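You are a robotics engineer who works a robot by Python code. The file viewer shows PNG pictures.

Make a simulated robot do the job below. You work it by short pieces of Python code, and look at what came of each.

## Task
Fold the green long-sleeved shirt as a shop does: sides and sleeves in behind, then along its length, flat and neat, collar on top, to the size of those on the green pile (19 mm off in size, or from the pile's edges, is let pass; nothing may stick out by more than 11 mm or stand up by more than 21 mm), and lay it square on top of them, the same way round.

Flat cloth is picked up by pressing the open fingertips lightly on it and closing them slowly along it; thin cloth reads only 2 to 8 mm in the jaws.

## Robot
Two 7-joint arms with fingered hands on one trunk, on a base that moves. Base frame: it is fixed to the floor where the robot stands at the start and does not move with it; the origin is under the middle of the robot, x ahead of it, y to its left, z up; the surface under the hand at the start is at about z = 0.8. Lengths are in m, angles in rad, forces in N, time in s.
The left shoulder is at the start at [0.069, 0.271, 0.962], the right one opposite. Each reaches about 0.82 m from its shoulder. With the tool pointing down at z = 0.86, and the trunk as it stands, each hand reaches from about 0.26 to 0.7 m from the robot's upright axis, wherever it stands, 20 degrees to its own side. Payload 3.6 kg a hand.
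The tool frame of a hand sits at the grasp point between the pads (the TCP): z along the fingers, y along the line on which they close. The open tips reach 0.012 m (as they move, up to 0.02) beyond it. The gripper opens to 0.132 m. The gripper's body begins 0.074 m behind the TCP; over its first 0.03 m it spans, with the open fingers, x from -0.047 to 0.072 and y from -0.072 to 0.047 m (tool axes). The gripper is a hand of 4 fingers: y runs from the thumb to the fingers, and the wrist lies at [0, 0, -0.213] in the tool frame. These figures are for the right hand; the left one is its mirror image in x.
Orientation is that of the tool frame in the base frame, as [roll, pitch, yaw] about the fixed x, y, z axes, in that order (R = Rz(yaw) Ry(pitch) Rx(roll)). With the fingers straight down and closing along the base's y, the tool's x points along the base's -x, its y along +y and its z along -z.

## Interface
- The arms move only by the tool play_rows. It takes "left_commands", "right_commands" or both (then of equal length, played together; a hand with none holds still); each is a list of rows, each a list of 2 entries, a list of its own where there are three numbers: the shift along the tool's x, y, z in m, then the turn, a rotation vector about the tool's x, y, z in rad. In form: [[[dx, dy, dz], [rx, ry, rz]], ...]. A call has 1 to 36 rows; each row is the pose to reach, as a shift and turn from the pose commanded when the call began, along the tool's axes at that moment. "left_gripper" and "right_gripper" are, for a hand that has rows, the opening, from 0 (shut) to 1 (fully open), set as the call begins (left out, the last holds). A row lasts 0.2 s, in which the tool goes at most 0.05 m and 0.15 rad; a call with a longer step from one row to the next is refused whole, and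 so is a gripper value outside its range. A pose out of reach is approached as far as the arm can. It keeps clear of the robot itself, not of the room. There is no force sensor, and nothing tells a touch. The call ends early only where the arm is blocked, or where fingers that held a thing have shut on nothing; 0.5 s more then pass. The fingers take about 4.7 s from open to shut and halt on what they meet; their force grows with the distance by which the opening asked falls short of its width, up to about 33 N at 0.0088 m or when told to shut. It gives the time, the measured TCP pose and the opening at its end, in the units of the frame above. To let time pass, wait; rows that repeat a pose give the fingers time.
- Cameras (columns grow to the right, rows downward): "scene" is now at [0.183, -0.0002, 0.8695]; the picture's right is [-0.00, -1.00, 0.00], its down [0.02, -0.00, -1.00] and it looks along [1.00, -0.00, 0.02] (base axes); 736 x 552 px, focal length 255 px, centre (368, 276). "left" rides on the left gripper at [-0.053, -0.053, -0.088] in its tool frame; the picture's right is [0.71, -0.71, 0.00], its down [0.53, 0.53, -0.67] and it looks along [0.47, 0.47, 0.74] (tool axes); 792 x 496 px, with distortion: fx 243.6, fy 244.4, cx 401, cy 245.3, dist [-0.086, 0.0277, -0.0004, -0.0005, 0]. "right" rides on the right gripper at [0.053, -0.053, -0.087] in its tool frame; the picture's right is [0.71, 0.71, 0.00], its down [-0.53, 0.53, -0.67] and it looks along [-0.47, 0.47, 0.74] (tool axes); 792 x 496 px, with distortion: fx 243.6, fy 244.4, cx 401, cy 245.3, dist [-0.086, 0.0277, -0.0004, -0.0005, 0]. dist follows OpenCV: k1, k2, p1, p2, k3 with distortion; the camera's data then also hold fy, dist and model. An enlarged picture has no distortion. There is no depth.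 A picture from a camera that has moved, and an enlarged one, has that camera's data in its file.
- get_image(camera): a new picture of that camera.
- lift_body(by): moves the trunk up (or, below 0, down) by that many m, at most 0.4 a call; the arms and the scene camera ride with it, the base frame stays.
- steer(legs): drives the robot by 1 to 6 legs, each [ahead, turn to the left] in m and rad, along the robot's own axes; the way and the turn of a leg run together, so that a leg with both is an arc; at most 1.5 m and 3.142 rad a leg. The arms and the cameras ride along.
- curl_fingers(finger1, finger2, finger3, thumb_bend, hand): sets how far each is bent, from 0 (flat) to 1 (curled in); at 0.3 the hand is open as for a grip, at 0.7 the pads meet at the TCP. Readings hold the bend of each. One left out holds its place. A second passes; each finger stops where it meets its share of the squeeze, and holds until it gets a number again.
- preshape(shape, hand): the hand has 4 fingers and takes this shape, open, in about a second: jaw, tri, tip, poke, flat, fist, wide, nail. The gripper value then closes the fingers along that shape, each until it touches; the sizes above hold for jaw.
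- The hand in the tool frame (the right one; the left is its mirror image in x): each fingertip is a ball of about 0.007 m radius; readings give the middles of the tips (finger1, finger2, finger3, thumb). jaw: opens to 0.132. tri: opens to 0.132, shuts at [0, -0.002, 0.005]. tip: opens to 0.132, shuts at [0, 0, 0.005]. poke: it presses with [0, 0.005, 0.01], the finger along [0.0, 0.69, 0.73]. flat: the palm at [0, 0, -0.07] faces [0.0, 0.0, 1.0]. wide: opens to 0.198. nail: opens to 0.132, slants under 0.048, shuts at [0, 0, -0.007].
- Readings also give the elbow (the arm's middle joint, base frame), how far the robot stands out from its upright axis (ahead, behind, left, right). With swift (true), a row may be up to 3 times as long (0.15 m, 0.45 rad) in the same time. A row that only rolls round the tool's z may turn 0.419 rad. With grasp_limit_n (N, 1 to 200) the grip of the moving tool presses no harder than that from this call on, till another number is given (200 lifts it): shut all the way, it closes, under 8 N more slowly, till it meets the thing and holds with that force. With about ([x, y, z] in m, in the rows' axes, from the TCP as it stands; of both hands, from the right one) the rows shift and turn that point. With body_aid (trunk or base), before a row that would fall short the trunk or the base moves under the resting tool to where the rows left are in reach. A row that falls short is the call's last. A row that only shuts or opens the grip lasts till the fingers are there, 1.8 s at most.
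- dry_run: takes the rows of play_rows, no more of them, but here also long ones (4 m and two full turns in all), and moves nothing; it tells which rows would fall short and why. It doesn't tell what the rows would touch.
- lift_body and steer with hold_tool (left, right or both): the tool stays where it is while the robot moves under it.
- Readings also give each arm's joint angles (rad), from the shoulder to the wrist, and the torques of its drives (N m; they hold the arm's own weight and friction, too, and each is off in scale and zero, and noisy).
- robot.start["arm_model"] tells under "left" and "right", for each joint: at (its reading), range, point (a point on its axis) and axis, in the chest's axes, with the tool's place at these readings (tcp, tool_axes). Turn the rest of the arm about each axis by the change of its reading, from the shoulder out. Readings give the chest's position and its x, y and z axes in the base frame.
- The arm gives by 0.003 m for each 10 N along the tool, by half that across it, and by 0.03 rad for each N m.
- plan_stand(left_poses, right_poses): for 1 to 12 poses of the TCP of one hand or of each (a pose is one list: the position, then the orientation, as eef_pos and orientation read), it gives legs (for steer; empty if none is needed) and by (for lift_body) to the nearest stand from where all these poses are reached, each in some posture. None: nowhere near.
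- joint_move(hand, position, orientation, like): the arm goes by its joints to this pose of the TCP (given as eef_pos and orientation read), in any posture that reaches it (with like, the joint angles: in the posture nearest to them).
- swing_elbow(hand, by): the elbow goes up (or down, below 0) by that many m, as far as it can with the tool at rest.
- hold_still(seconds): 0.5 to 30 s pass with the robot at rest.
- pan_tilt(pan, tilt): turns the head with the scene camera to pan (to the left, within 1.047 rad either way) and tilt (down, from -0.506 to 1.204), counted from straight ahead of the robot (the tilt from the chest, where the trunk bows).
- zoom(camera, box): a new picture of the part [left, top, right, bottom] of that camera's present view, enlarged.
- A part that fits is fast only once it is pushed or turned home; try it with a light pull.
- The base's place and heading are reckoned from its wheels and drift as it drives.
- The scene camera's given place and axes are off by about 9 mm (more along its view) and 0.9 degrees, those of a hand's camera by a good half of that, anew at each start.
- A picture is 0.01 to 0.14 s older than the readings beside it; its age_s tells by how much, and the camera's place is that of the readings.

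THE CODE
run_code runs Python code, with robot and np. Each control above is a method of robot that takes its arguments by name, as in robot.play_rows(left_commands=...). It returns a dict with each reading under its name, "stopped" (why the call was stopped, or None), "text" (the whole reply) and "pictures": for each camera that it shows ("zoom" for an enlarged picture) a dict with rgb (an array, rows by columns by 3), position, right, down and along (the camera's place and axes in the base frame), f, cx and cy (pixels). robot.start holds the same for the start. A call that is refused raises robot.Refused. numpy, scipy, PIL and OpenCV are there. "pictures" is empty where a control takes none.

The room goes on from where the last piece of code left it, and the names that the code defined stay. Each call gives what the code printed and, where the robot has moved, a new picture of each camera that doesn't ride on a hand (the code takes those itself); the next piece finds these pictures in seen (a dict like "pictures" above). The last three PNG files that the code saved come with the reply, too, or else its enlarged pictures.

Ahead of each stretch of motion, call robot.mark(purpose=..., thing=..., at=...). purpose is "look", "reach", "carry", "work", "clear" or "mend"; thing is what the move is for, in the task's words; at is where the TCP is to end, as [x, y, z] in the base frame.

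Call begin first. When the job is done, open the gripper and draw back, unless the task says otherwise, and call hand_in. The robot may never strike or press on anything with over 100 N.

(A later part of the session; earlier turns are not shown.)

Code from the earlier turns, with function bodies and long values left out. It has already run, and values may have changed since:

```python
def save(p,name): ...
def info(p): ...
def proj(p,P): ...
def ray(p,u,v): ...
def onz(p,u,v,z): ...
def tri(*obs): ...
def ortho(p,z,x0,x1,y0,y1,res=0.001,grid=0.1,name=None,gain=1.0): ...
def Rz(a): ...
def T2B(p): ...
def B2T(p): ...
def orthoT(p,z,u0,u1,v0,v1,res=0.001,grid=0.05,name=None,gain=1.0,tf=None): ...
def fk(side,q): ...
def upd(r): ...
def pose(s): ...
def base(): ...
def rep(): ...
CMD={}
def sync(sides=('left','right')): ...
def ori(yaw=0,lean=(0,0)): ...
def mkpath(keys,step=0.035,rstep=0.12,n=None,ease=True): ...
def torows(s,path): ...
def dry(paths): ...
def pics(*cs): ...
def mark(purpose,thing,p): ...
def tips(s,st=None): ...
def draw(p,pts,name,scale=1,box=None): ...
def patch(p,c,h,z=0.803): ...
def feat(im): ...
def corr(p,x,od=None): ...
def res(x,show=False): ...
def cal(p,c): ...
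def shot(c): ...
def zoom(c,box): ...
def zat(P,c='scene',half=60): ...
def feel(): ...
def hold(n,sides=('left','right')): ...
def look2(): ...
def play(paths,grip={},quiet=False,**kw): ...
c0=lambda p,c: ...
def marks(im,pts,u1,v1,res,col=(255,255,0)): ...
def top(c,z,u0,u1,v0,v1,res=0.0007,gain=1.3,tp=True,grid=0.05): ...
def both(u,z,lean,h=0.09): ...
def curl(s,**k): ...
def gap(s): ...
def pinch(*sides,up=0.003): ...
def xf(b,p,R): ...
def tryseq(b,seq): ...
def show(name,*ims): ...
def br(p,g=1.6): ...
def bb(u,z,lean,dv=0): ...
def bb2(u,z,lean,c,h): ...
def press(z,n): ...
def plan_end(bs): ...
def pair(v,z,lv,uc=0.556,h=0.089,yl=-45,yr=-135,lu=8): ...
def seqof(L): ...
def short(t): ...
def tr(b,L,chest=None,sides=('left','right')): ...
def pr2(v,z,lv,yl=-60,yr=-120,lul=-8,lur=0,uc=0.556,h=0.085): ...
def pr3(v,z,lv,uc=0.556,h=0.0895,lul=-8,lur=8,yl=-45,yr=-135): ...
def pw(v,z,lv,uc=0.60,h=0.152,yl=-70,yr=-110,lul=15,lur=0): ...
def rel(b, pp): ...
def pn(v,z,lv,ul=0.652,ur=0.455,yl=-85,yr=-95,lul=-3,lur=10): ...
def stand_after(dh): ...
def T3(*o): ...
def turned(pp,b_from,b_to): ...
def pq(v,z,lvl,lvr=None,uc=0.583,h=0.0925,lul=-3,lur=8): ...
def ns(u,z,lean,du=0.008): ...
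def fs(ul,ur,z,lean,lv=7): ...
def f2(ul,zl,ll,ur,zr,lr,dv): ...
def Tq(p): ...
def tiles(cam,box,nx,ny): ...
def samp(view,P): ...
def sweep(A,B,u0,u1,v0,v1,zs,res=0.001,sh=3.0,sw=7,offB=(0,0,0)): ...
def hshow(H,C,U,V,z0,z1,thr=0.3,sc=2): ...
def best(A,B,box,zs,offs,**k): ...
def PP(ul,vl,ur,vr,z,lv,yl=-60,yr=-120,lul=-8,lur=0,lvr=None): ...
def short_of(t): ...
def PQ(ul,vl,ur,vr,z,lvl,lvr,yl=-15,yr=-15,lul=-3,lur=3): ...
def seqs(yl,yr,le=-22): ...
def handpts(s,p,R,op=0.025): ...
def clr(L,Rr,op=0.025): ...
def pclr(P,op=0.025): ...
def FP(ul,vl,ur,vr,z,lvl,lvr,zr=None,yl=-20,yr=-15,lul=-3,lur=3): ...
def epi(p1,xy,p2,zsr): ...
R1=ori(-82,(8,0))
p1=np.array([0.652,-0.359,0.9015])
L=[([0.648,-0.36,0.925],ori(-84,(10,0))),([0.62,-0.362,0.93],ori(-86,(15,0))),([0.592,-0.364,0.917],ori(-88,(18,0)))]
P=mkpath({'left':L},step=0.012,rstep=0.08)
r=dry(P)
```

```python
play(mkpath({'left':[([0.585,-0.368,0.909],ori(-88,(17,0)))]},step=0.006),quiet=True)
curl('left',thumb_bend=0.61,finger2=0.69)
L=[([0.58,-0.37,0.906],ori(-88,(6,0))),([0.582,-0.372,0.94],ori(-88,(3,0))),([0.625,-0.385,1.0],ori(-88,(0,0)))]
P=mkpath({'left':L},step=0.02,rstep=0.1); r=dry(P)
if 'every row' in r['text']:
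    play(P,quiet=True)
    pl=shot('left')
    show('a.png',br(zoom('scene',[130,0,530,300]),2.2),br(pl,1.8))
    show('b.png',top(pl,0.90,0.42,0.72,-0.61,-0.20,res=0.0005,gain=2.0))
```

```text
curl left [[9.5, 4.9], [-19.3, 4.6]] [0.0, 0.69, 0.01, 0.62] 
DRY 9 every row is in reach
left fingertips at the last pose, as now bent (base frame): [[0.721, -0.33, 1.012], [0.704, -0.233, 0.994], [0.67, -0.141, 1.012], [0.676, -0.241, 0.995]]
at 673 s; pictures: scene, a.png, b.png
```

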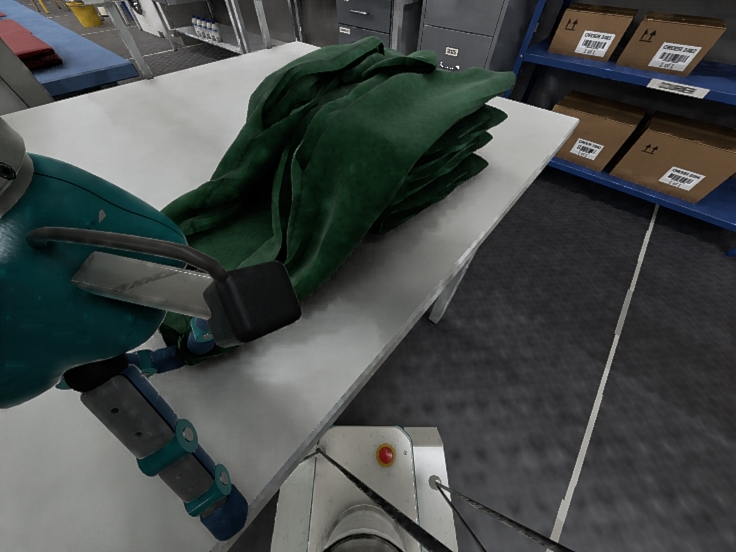

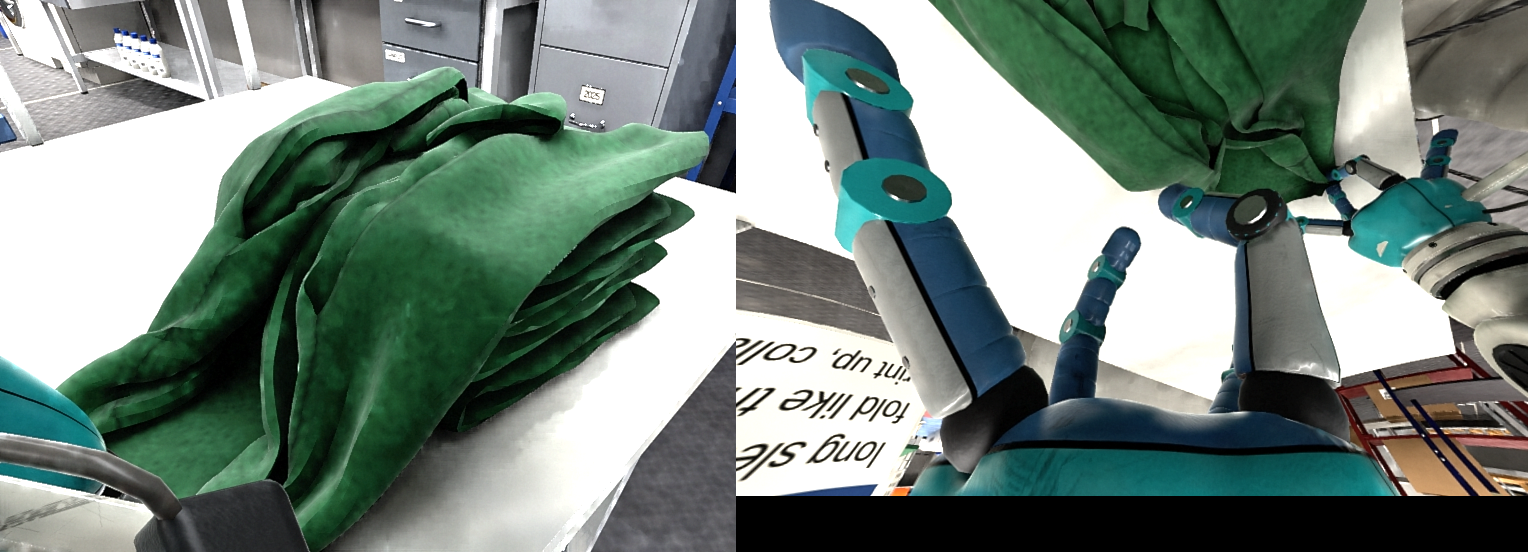

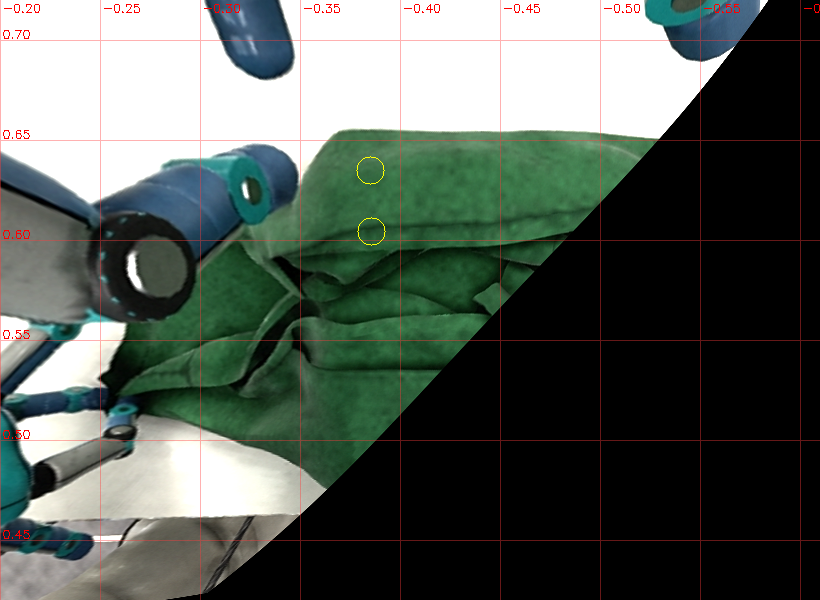

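```python
curl('left',finger2=0.62,thumb_bend=0.62)
R1=ori(-108,(-8,0)); p1=np.array([0.531,-0.374,0.900])
P=mkpath({'left':[([0.54,-0.376,0.945],R1),(p1,R1)]},step=0.022); print(min(clr(a,CMD['right']) for a in P['left'])); r=dry(P)
if 'every row' in r['text']:
    mark('mend','green shirt: near flap at the fold line',p1)
    play(P,quiet=True); feel()
    show('a.png',br(zoom('scene',[250,20,470,185]),2.2),br(zoom('left',[240,60,580,330]),1.9))
```

```text
curl left [[19.5, 6.1], [-20.9, 6.0]] [0.0, 0.62, 0.01, 0.62] 
(0.071, 0, 6)
DRY 9 every row is in reach
left fingertips at the last pose, as now bent (base frame): [[0.594, -0.343, 0.916], [0.62, -0.248, 0.893], [0.611, -0.148, 0.908], [0.581, -0.244, 0.897]]
  left cmd [ 0.531 -0.374  0.9  ] err [ 1.4 -1.   2.6] tips [[18.3, 3.6], [-20.9, 6.0]] w 0.0868 tq [11.34, 2.63, 4.06, 0.33]
  right cmd [ 0.488 -0.182  0.822] err [ 0.   0.2 -0.3] tips [[13.4, 4.0], [-3.1, 2.7]] w 0.0848 tq [12.73, 1.71, 4.39, 0.1]
at 676 s; pictures: scene, a.png
```

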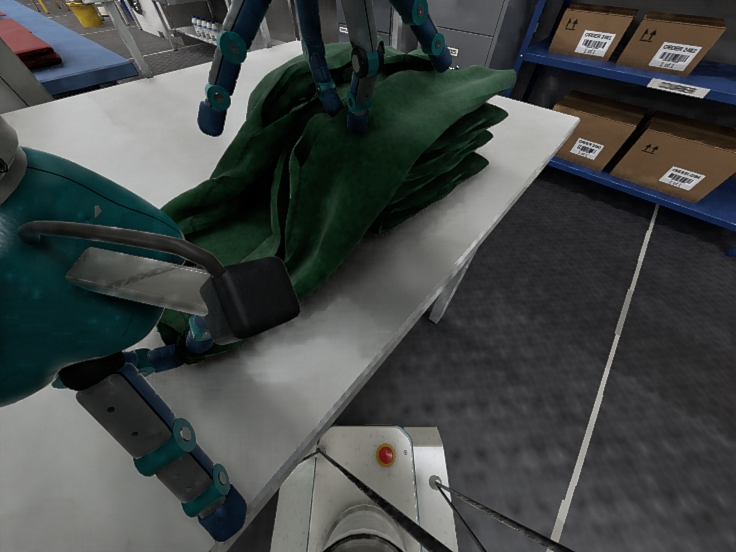

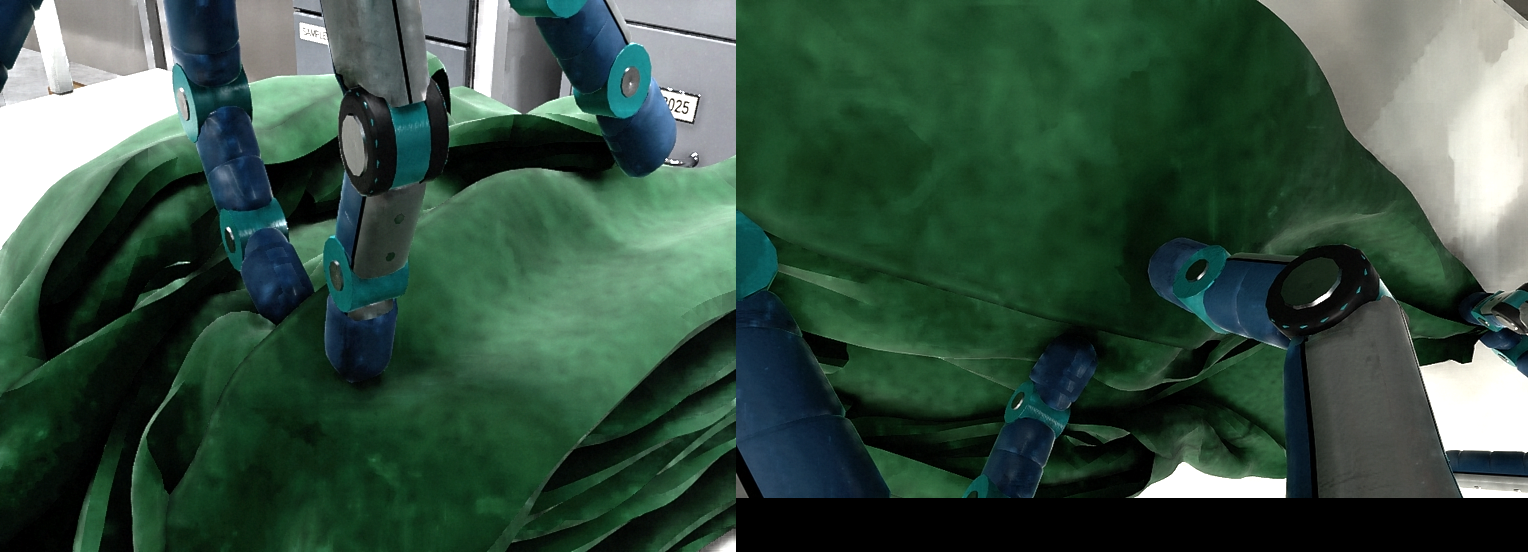

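```python
pinch('left'); feel()
show('a.png',br(zoom('scene',[250,20,470,185]),2.2),br(zoom('left',[240,60,580,330]),1.9))
```

```text
curl left [[11.0, 2.6], [-4.4, 2.6]] [0.0, 0.69, 0.01, 0.68] 
gaps [np.float64(0.0154)]
  left cmd [ 0.531 -0.374  0.9  ] err [ 0.4 -0.6  0.8] tips [[11.0, 2.6], [-4.4, 2.6]] w 0.0848 tq [13.2, 3.58, 5.53, -0.03]
  right cmd [ 0.488 -0.182  0.822] err [-0.1  0.1 -0.3] tips [[13.4, 4.0], [-3.1, 2.7]] w 0.0848 tq [13.37, 2.05, 4.42, 0.15]
at 677 s; pictures: scene, a.png
```

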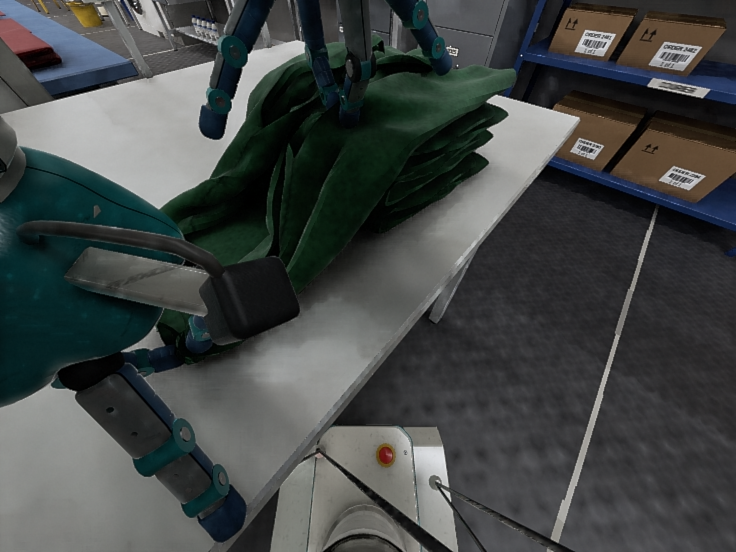

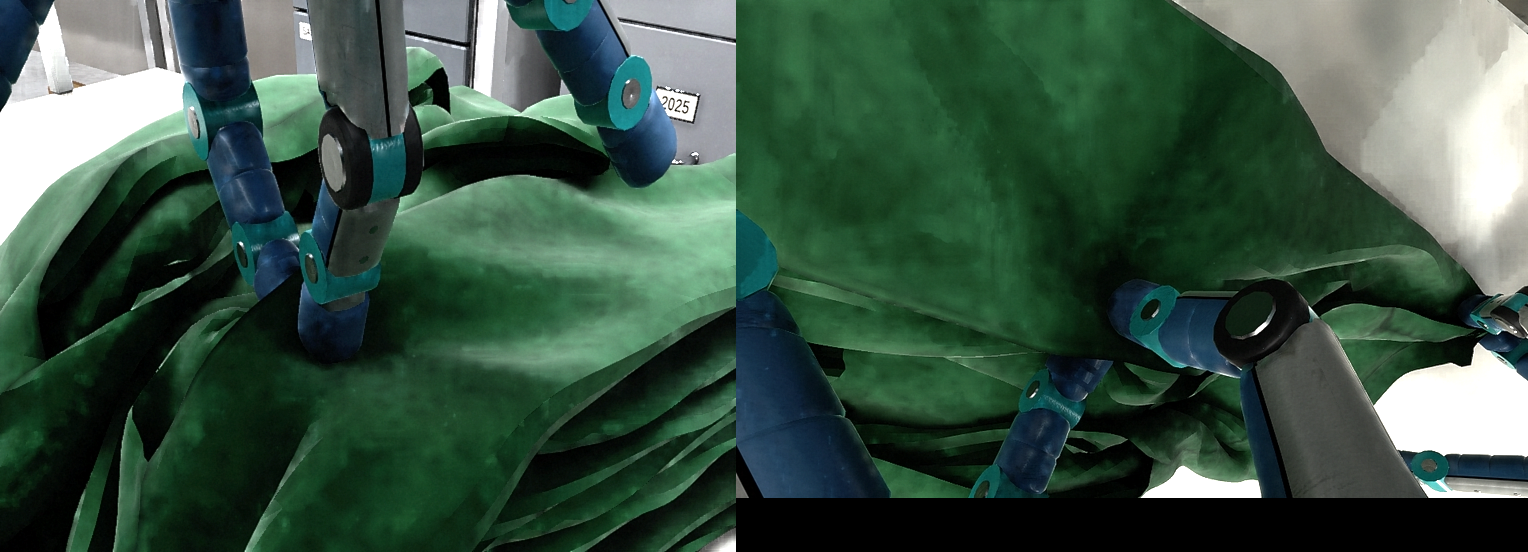

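```python
L=[([0.54,-0.374,0.914],ori(-104,(-12,0))),([0.555,-0.373,0.909],ori(-100,(-18,0)))]
P=mkpath({'left':L},step=0.01,rstep=0.07); r=dry(P)
if 'every row' in r['text']:
    mark('mend','green shirt: fold near flap deeper',L[-1][0])
    play(P,quiet=True); print(gap('left'))
    curl('left',finger2=0.64,thumb_bend=0.69)
    L=[([0.56,-0.373,0.908],ori(-98,(-8,0))),([0.56,-0.372,0.94],ori(-92,(-4,0))),([0.585,-0.36,1.0],ori(-60,(0,0)))]
    P=mkpath({'left':L},step=0.02,rstep=0.11); r=dry(P)
    if 'every row' in r['text']:
        play(P,quiet=True)
        pl=shot('left')
        show('a.png',br(zoom('scene',[130,0,530,300]),2.2),br(pl,1.8))
        show('b.png',top(pl,0.895,0.42,0.72,-0.61,-0.20,res=0.0005,gain=2.0))
```

```text
DRY 5 every row is in reach
left fingertips at the last pose, as now bent (base frame): [[0.634, -0.336, 0.926], [0.634, -0.239, 0.903], [0.622, -0.141, 0.915], [0.619, -0.24, 0.908]]
0.01660602300371766
 curl left [[15.3, 4.9], [-8.2, 5.9]] [0.0, 0.65, 0.01, 0.69] 
DRY 10 every row is in reach
left fingertips at the last pose, as now bent (base frame): [[0.717, -0.292, 1.012], [0.662, -0.21, 0.995], [0.584, -0.148, 1.012], [0.644, -0.226, 0.994]]
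at 682 s; pictures: scene, a.png, b.png
```

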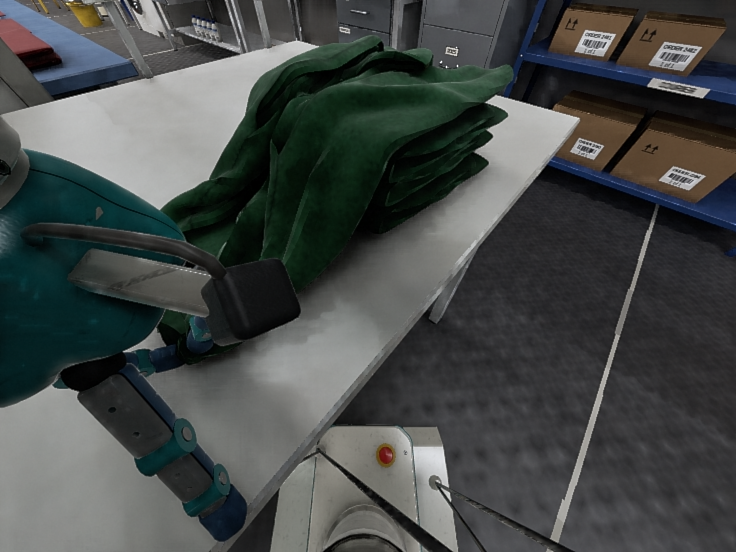

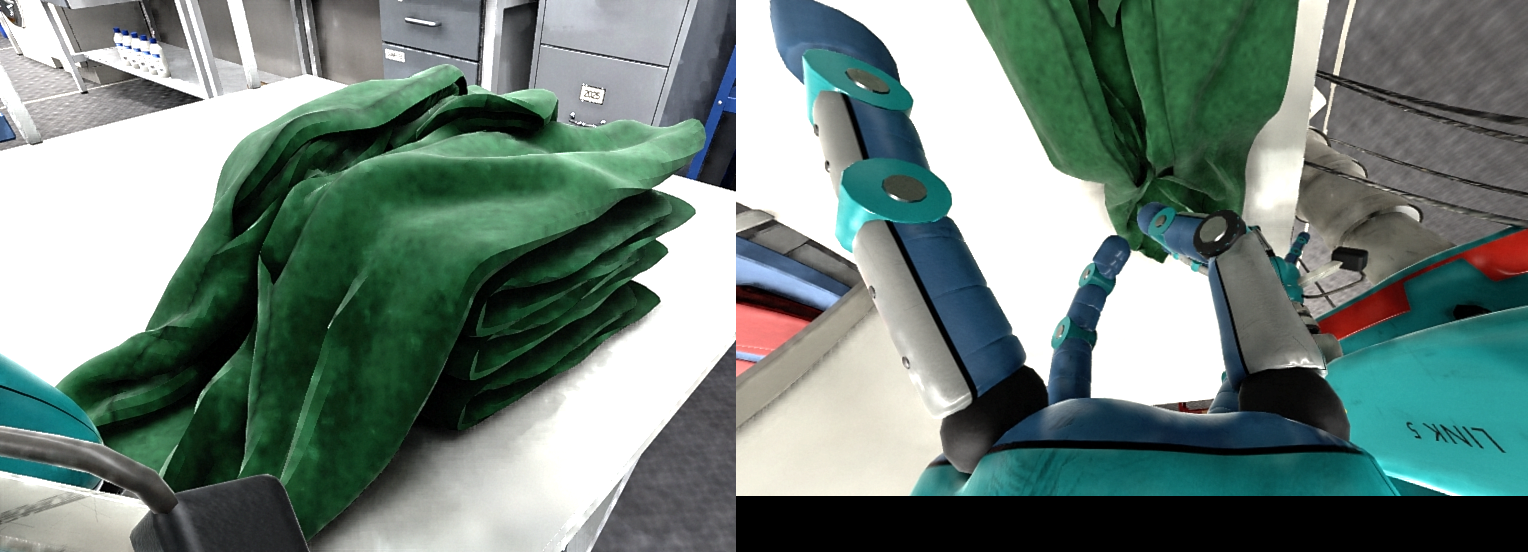

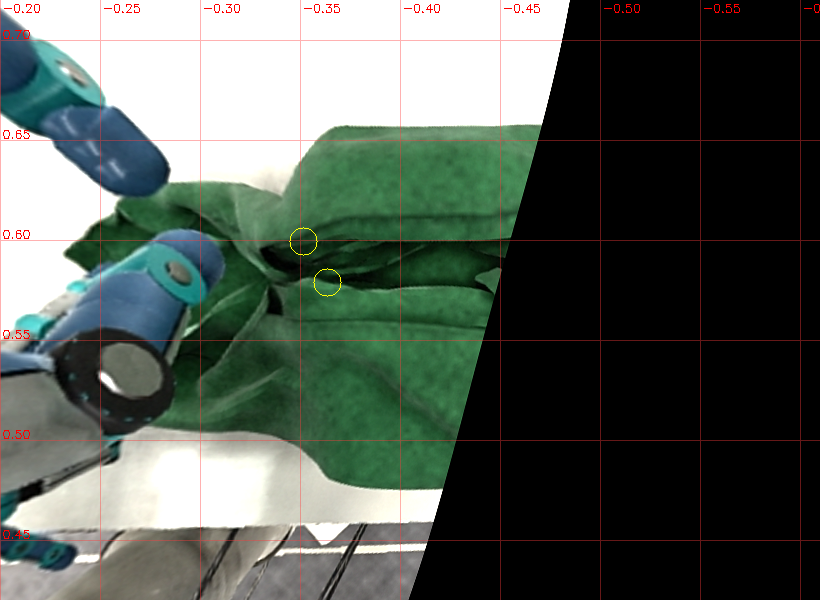

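```python
show('b.png',top(pl,0.85,0.42,0.72,-0.42,-0.12,res=0.0005,gain=2.0),top(pl,0.815,0.42,0.72,-0.42,-0.12,res=0.0005,gain=2.0))
show('a.png',br(zoom('scene',[340,20,540,170]),2.4),br(zoom('left',[300,100,560,290]),2.2))
```

```text
at 682 s; pictures: b.png, a.png
```

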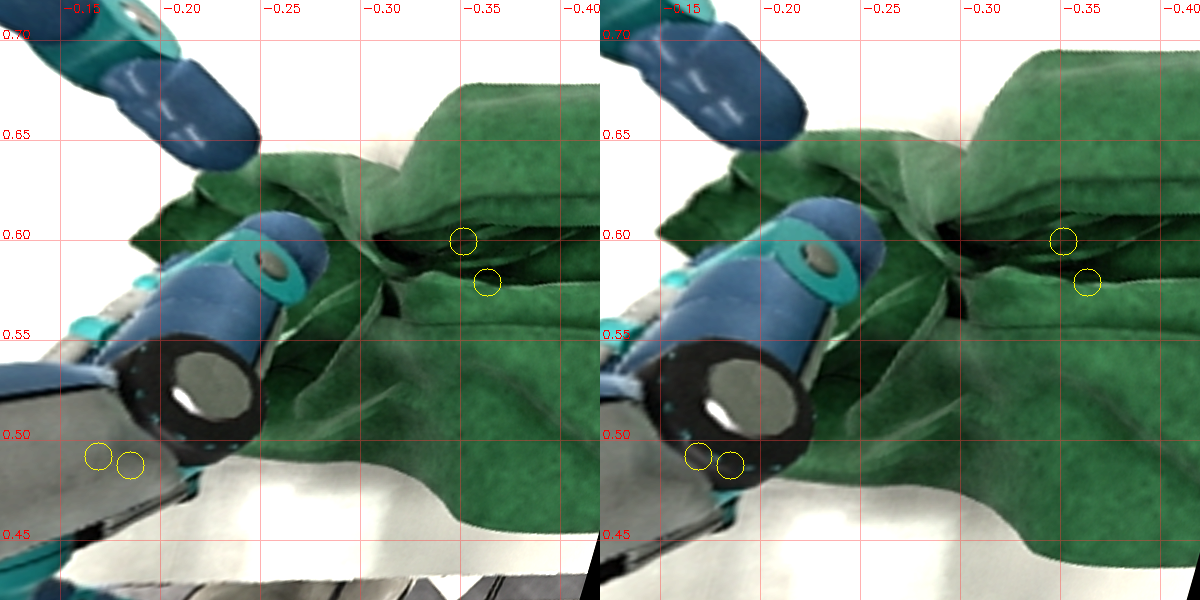

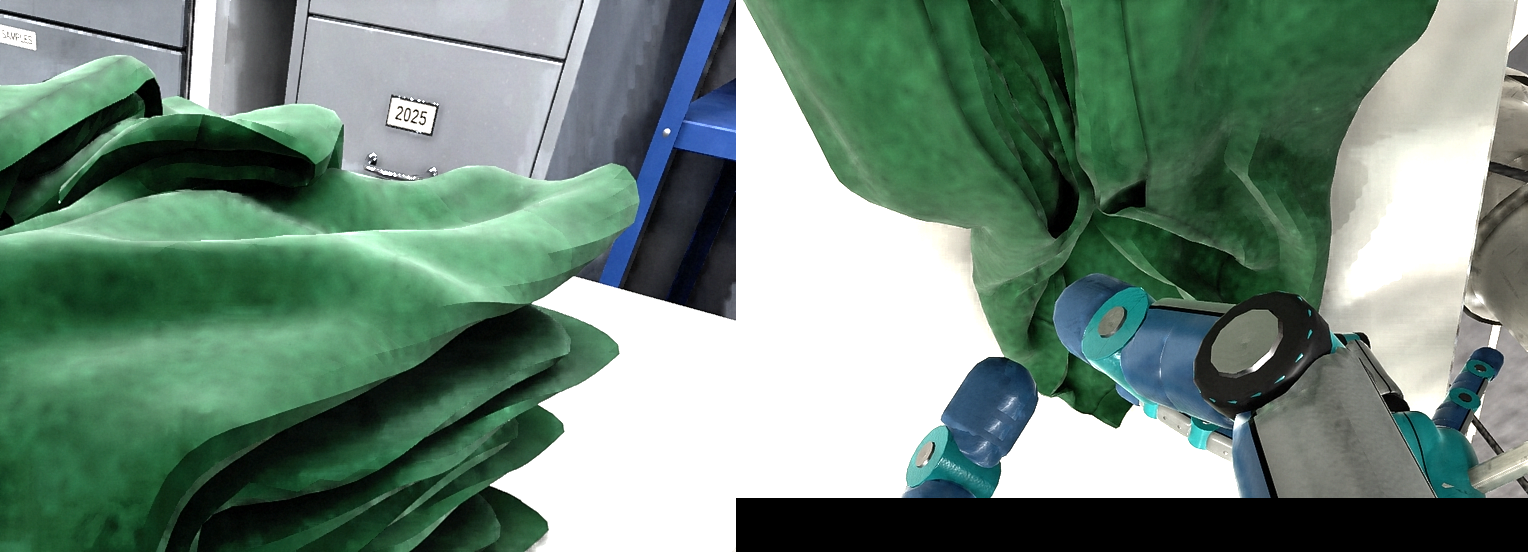

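```python
L=[([0.62,-0.28,0.975],ori(-42,(-2,0))),([0.645,-0.20,0.90],ori(-25,(-4,-1))),([0.645,-0.195,0.872],ori(-24,(-4,-1)))]
P=mkpath({'left':L},step=0.03); print(min(clr(a,CMD['right']) for a in P['left'])); r=dry(P)
if 'every row' in r['text']:
    mark('reach','green shirt: far shoulder',L[-1][0])
    play(P,quiet=True); curl('left',finger2=0.59,thumb_bend=0.59)
    pl=shot('left')
    show('a.png',br(zoom('left',[280,40,600,280]),2.0),top(pl,0.812,0.50,0.72,-0.32,-0.10,res=0.0004,gain=2.0))
```

```text
(0.015, 0, 6)
DRY 10 every row is in reach
left fingertips at the last pose, as now bent (base frame): [[0.769, -0.064, 0.878], [0.675, -0.03, 0.866], [0.577, -0.026, 0.889], [0.67, -0.054, 0.866]]
 curl left [[25.1, 5.2], [-24.9, 6.0]] [0.0, 0.59, 0.01, 0.6]
at 685 s; pictures: scene, a.png
```

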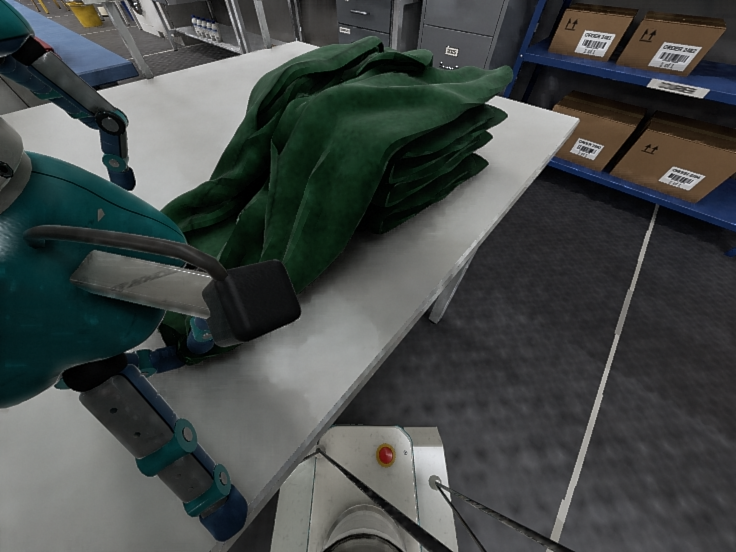

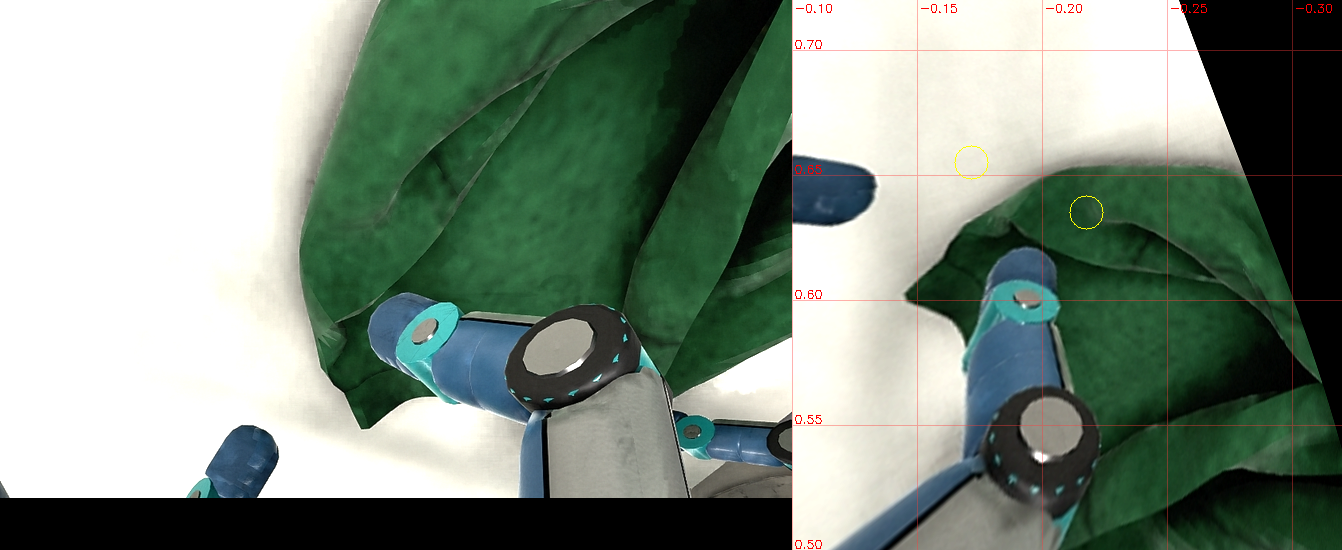

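```python
R1=ori(-25,(-4,-1)); p1=np.array([0.634,-0.189,0.8135])
P=mkpath({'left':[(p1+[0.002,0,0.025],R1),(p1,R1)]},step=0.016); print(min(clr(a,CMD['right']) for a in P['left'])); r=dry(P)
if 'every row' in r['text']:
    play(P,quiet=True); feel(); a1=zoom('left',[280,130,560,340])
    pinch('left'); feel()
    show('a.png',br(a1,2.0),br(zoom('left',[300,150,540,330]),2.2))
```

```text
(0.02, 5, 1)
DRY 6 every row is in reach
left fingertips at the last pose, as now bent (base frame): [[0.757, -0.063, 0.82], [0.665, -0.018, 0.807], [0.565, -0.021, 0.831], [0.655, -0.067, 0.809]]
  left cmd [ 0.634  -0.189   0.8135] err [-0.3 -0.9  1.9] tips [[25.1, 5.2], [-24.9, 5.2]] w 0.0878 tq [8.89, 3.36, 3.76, 0.91]
  right cmd [ 0.488 -0.182  0.822] err [-0.2  0.1 -0.2] tips [[13.4, 4.0], [-3.1, 2.7]] w 0.0848 tq [12.88, 1.84, 4.36, 0.08]
 curl left [[15.9, 5.5], [2.2, -0.9]] [0.0, 0.65, 0.01, 0.74] 
gaps [np.float64(0.0151)]
  left cmd [ 0.634  -0.189   0.8135] err [-0.5 -0.1  0.5] tips [[15.9, 5.5], [2.2, -0.9]] w 0.0842 tq [10.96, 4.53, 4.59, 0.76]
  right cmd [ 0.488 -0.182  0.822] err [-0.1  0.1 -0.3] tips [[13.4, 4.0], [-3.1, 2.7]] w 0.0848 tq [13.25, 1.87, 4.43, 0.22]
at 688 s; pictures: scene, a.png
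```

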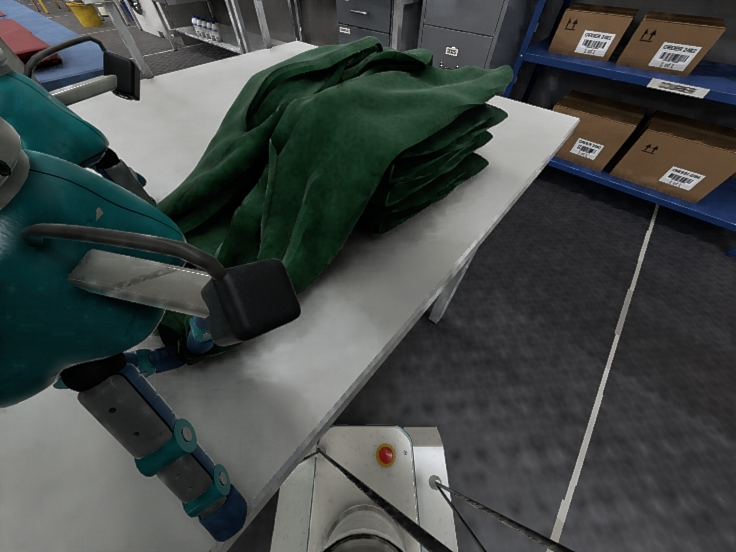

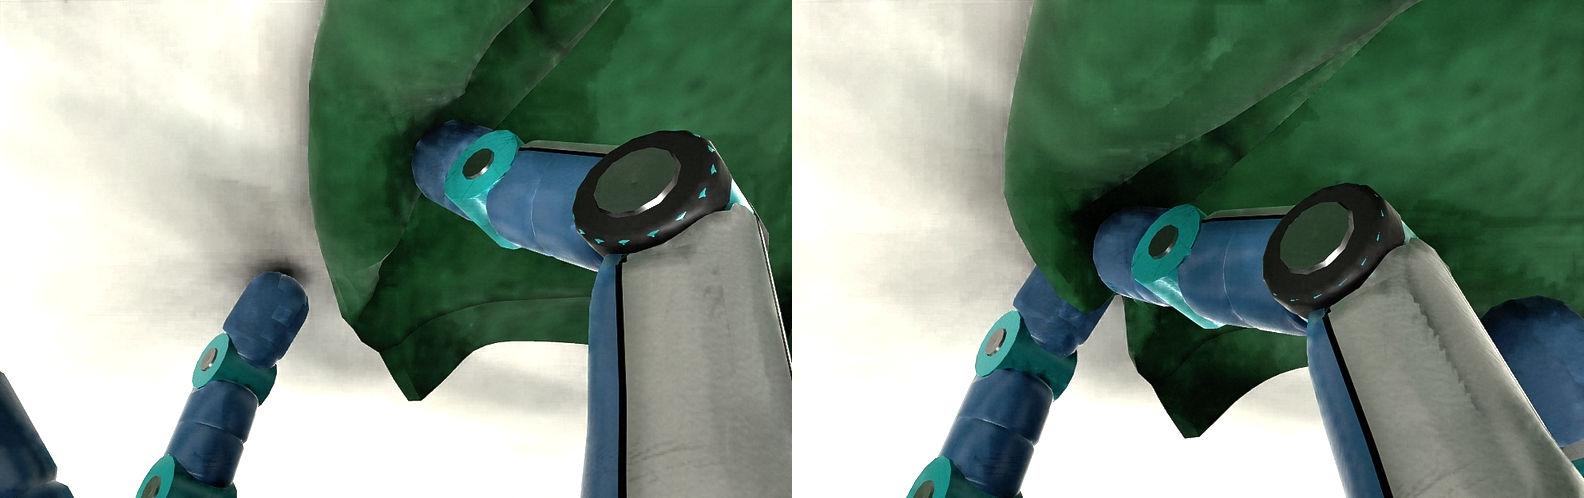

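```python
arc=[FP(0.633,-0.197,0.486,-0.188,0.86,-6,-4,yl=-23),FP(0.631,-0.235,0.483,-0.226,0.965,-9,-6,zr=0.97),FP(0.629,-0.305,0.480,-0.30,1.042,-5,-2,zr=1.052),FP(0.629,-0.385,0.480,-0.385,1.066,0,4,zr=1.078),FP(0.629,-0.462,0.480,-0.47,1.025,-4,10,zr=1.035),FP(0.631,-0.51,0.482,-0.526,0.972,-7,14),FP(0.631,-0.53,0.482,-0.546,0.936,-8,16)]
P=mkpath(seqof(arc),step=0.027); print(pclr(P,0.007)); r=dry(P)
if 'every row' in r['text']:
    mark('work','green shirt: fold the collar half over',arc[-1][1][0])
    play(P); print(gap('left'),gap('right'))
    ps=shot('scene'); pl=shot('left'); prr=shot('right')
    show('a.png',br(zoom('scene',[220,0,560,255]),2.0),br(pl,1.9))
    show('b.png',top(pl,0.91,0.42,0.72,-0.61,-0.30,res=0.0005,gain=2.0),top(prr,0.90,0.42,0.72,-0.61,-0.30,res=0.0005,gain=1.8))
```

```text
(0.017, 0, 1)
DRY 24 every row is in reach
left fingertips at the last pose, as now bent (base frame): [[0.831, -0.386, 0.948], [0.735, -0.36, 0.929], [0.636, -0.362, 0.948], [0.734, -0.373, 0.937]]
right fingertips at the last pose, as now bent (base frame): [[0.493, -0.424, 0.95], [0.592, -0.411, 0.936], [0.69, -0.43, 0.945], [0.592, -0.427, 0.934]]
t 693.1 stopped None base [ 0.2553 -0.0953 -0.8296] chest z 1.142
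  left [ 0.6312 -0.5302  0.9356] z [-0.06 -0.14 -0.99] y [ 0.34  0.93 -0.15] w 0.0842 q [1.703, 0.216, -1.525, 0.766, -1.293, 1.295, -0.239]
  right [ 0.4819 -0.5458  0.9359] z [ 0.05  0.27 -0.96] y [0.25 0.93 0.28] w 0.0848 q [1.307, 0.744, -1.066, 1.47, 1.702, -1.573, -1.175]
0.015121507861321238 0.015192103211866355
at 693 s; pictures: scene, a.png, b.png
```

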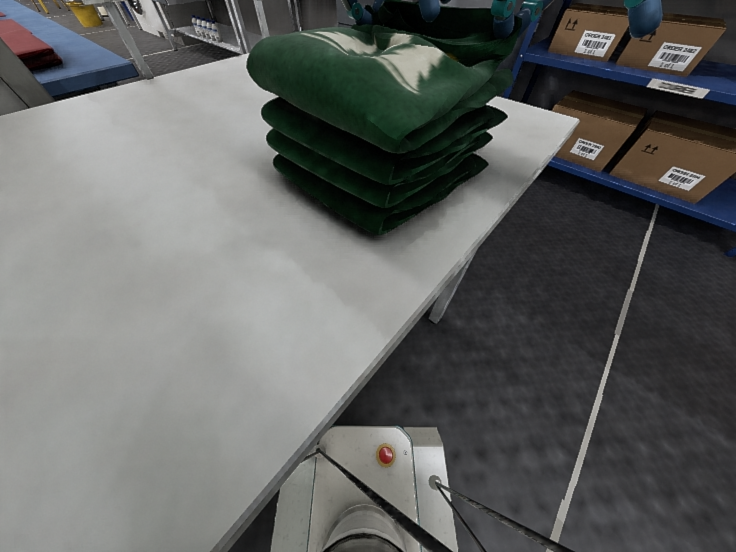

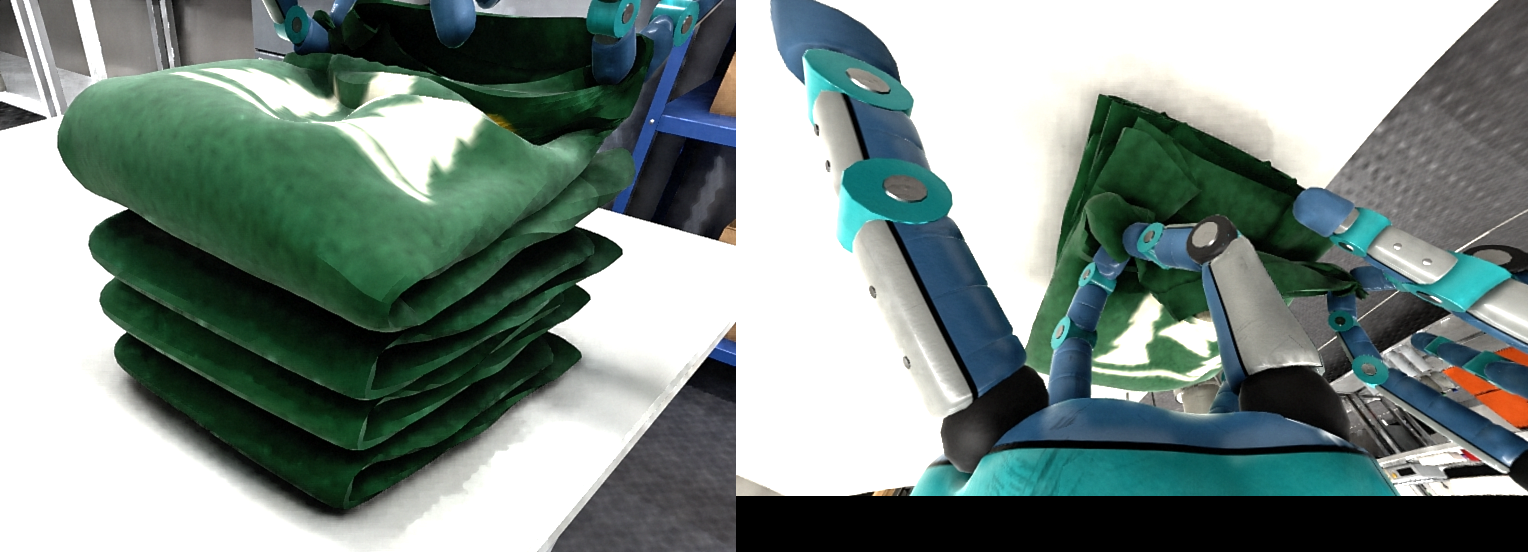

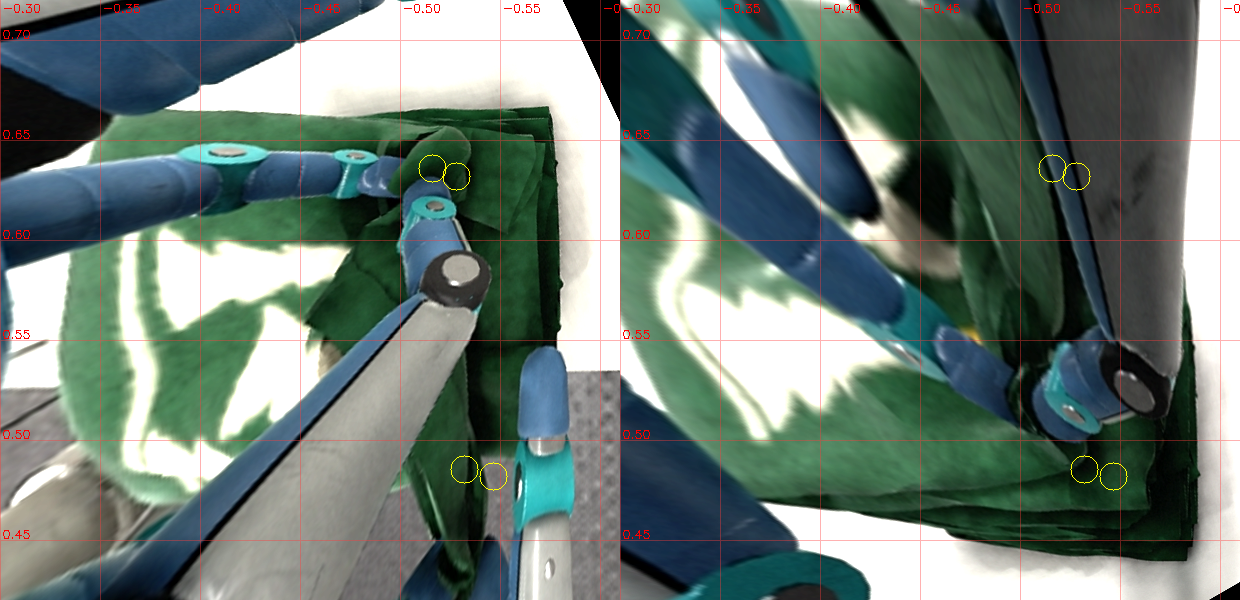

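```python
L1=[FP(0.631,-0.534,0.483,-0.549,0.919,-8,18,zr=0.916)]
L2=[FP(0.627,-0.555,0.485,-0.568,0.914,-13,14,zr=0.911),FP(0.623,-0.582,0.487,-0.592,0.913,-20,10,zr=0.910),FP(0.623,-0.586,0.487,-0.596,0.93,-22,8,zr=0.93),FP(0.625,-0.56,0.485,-0.575,0.975,-18,4)]
P=mkpath(seqof(L1+L2),step=0.012); print(pclr(P,0.035)); r=dry(P)
if 'every row' in r['text']:
    play(mkpath(seqof(L1),step=0.008),quiet=True); feel()
    mark('clear','green shirt: shoulders',L2[-1][1][0])
    curl('left',thumb_bend=0.52,finger2=0.68); curl('right',thumb_bend=0.52,finger2=0.68)
    play(mkpath(seqof(L2),step=0.013))
    ps=shot('scene'); pl=shot('left'); prr=shot('right')
    show('a.png',br(zoom('scene',[220,0,560,255]),2.0),br(pl,1.9))
    show('b.png',top(pl,0.91,0.42,0.72,-0.61,-0.30,res=0.0005,gain=2.0),top(prr,0.905,0.42,0.72,-0.61,-0.30,res=0.0005,gain=1.8))
```

```text
(0.008, 5, 1)
DRY 14 every row is in reach
left fingertips at the last pose, as now bent (base frame): [[0.831, -0.413, 0.992], [0.736, -0.392, 0.966], [0.637, -0.391, 0.981], [0.735, -0.404, 0.976]]
right fingertips at the last pose, as now bent (base frame): [[0.502, -0.449, 0.984], [0.602, -0.438, 0.972], [0.699, -0.456, 0.99], [0.601, -0.454, 0.973]]
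  left cmd [ 0.631 -0.534  0.919] err [-0.1  0.3  0.9] tips [[14.8, 4.9], [2.2, -0.9]] w 0.0842 tq [15.5, 5.66, 3.77, -1.0]
  right cmd [ 0.483 -0.549  0.916] err [0.5 0.5 0.7] tips [[13.4, 4.0], [-1.6, 1.6]] w 0.0848 tq [19.19, 4.9, 4.63, 0.39]
 curl left [[9.7, 5.1], [-35.7, 6.6]] [0.0, 0.69, 0.01, 0.53] 
 curl right [[9.3, 4.8], [-36.1, 4.9]] [0.0, 0.68, 0.02, 0.52] 
t 701.6 stopped None base [ 0.2553 -0.0953 -0.8296] chest z 1.142
  left [ 0.6247 -0.5604  0.9748] z [-0.05 -0.31 -0.95] y [ 0.33  0.89 -0.31] w 0.0914 q [1.745, 0.265, -1.492, 0.853, -1.328, 1.161, -0.176]
  right [ 0.4857 -0.5752  0.9756] z [ 0.05  0.07 -1.  ] y [0.26 0.96 0.08] w 0.0917 q [1.412, 0.763, -1.082, 1.499, 1.583, -1.641, -1.124]
at 702 s; pictures: scene, a.png, b.png
```

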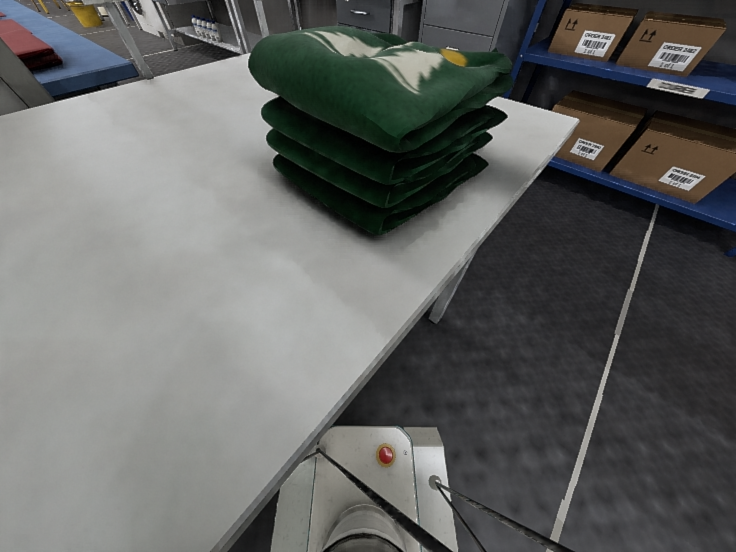

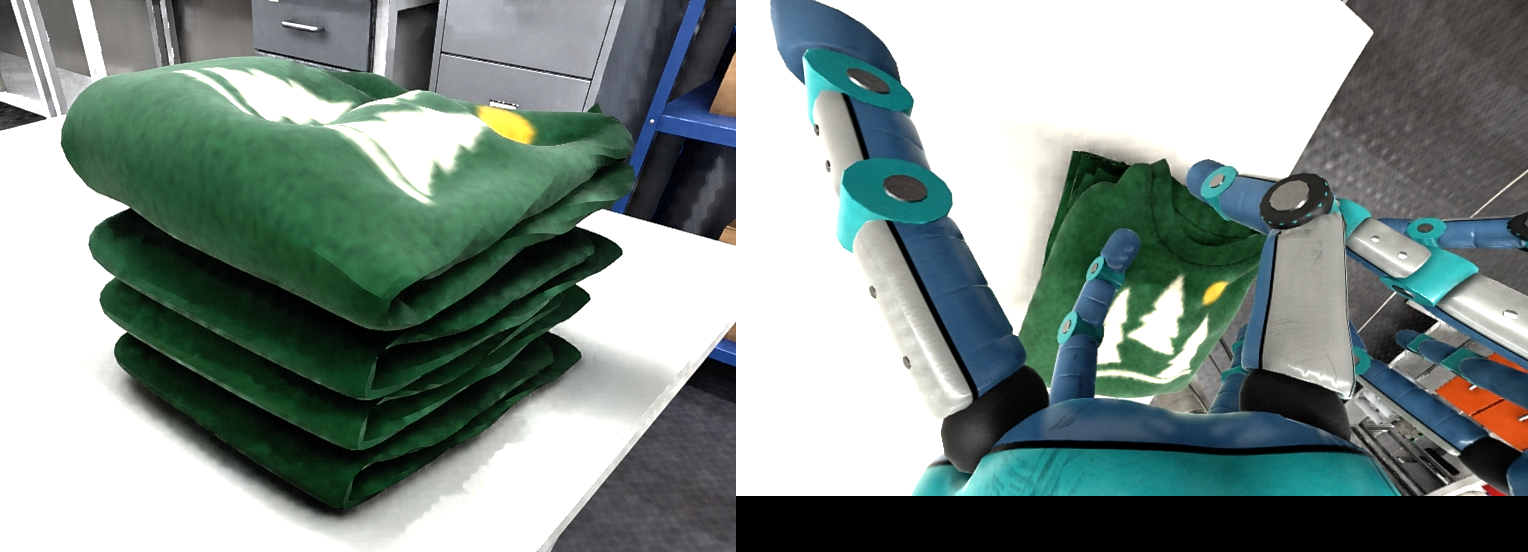

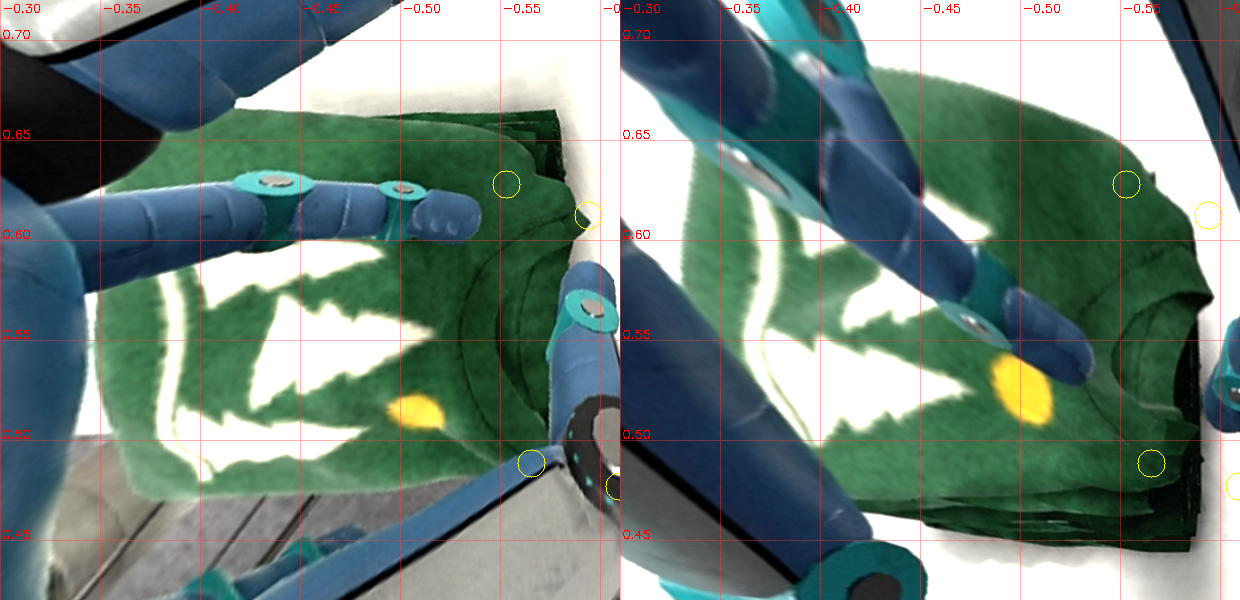

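```python
zs1=zoom('scene',[235,5,525,200]); zl1=zoom('left',[270,130,620,410]); zr1=zoom('right',[330,120,680,400])
show('a.png',br(zs1,1.3),br(zl1,1.3)); show('b.png',br(zr1,1.3),br(prr,1.4))
```

```text
at 702 s; pictures: a.png, b.png
```

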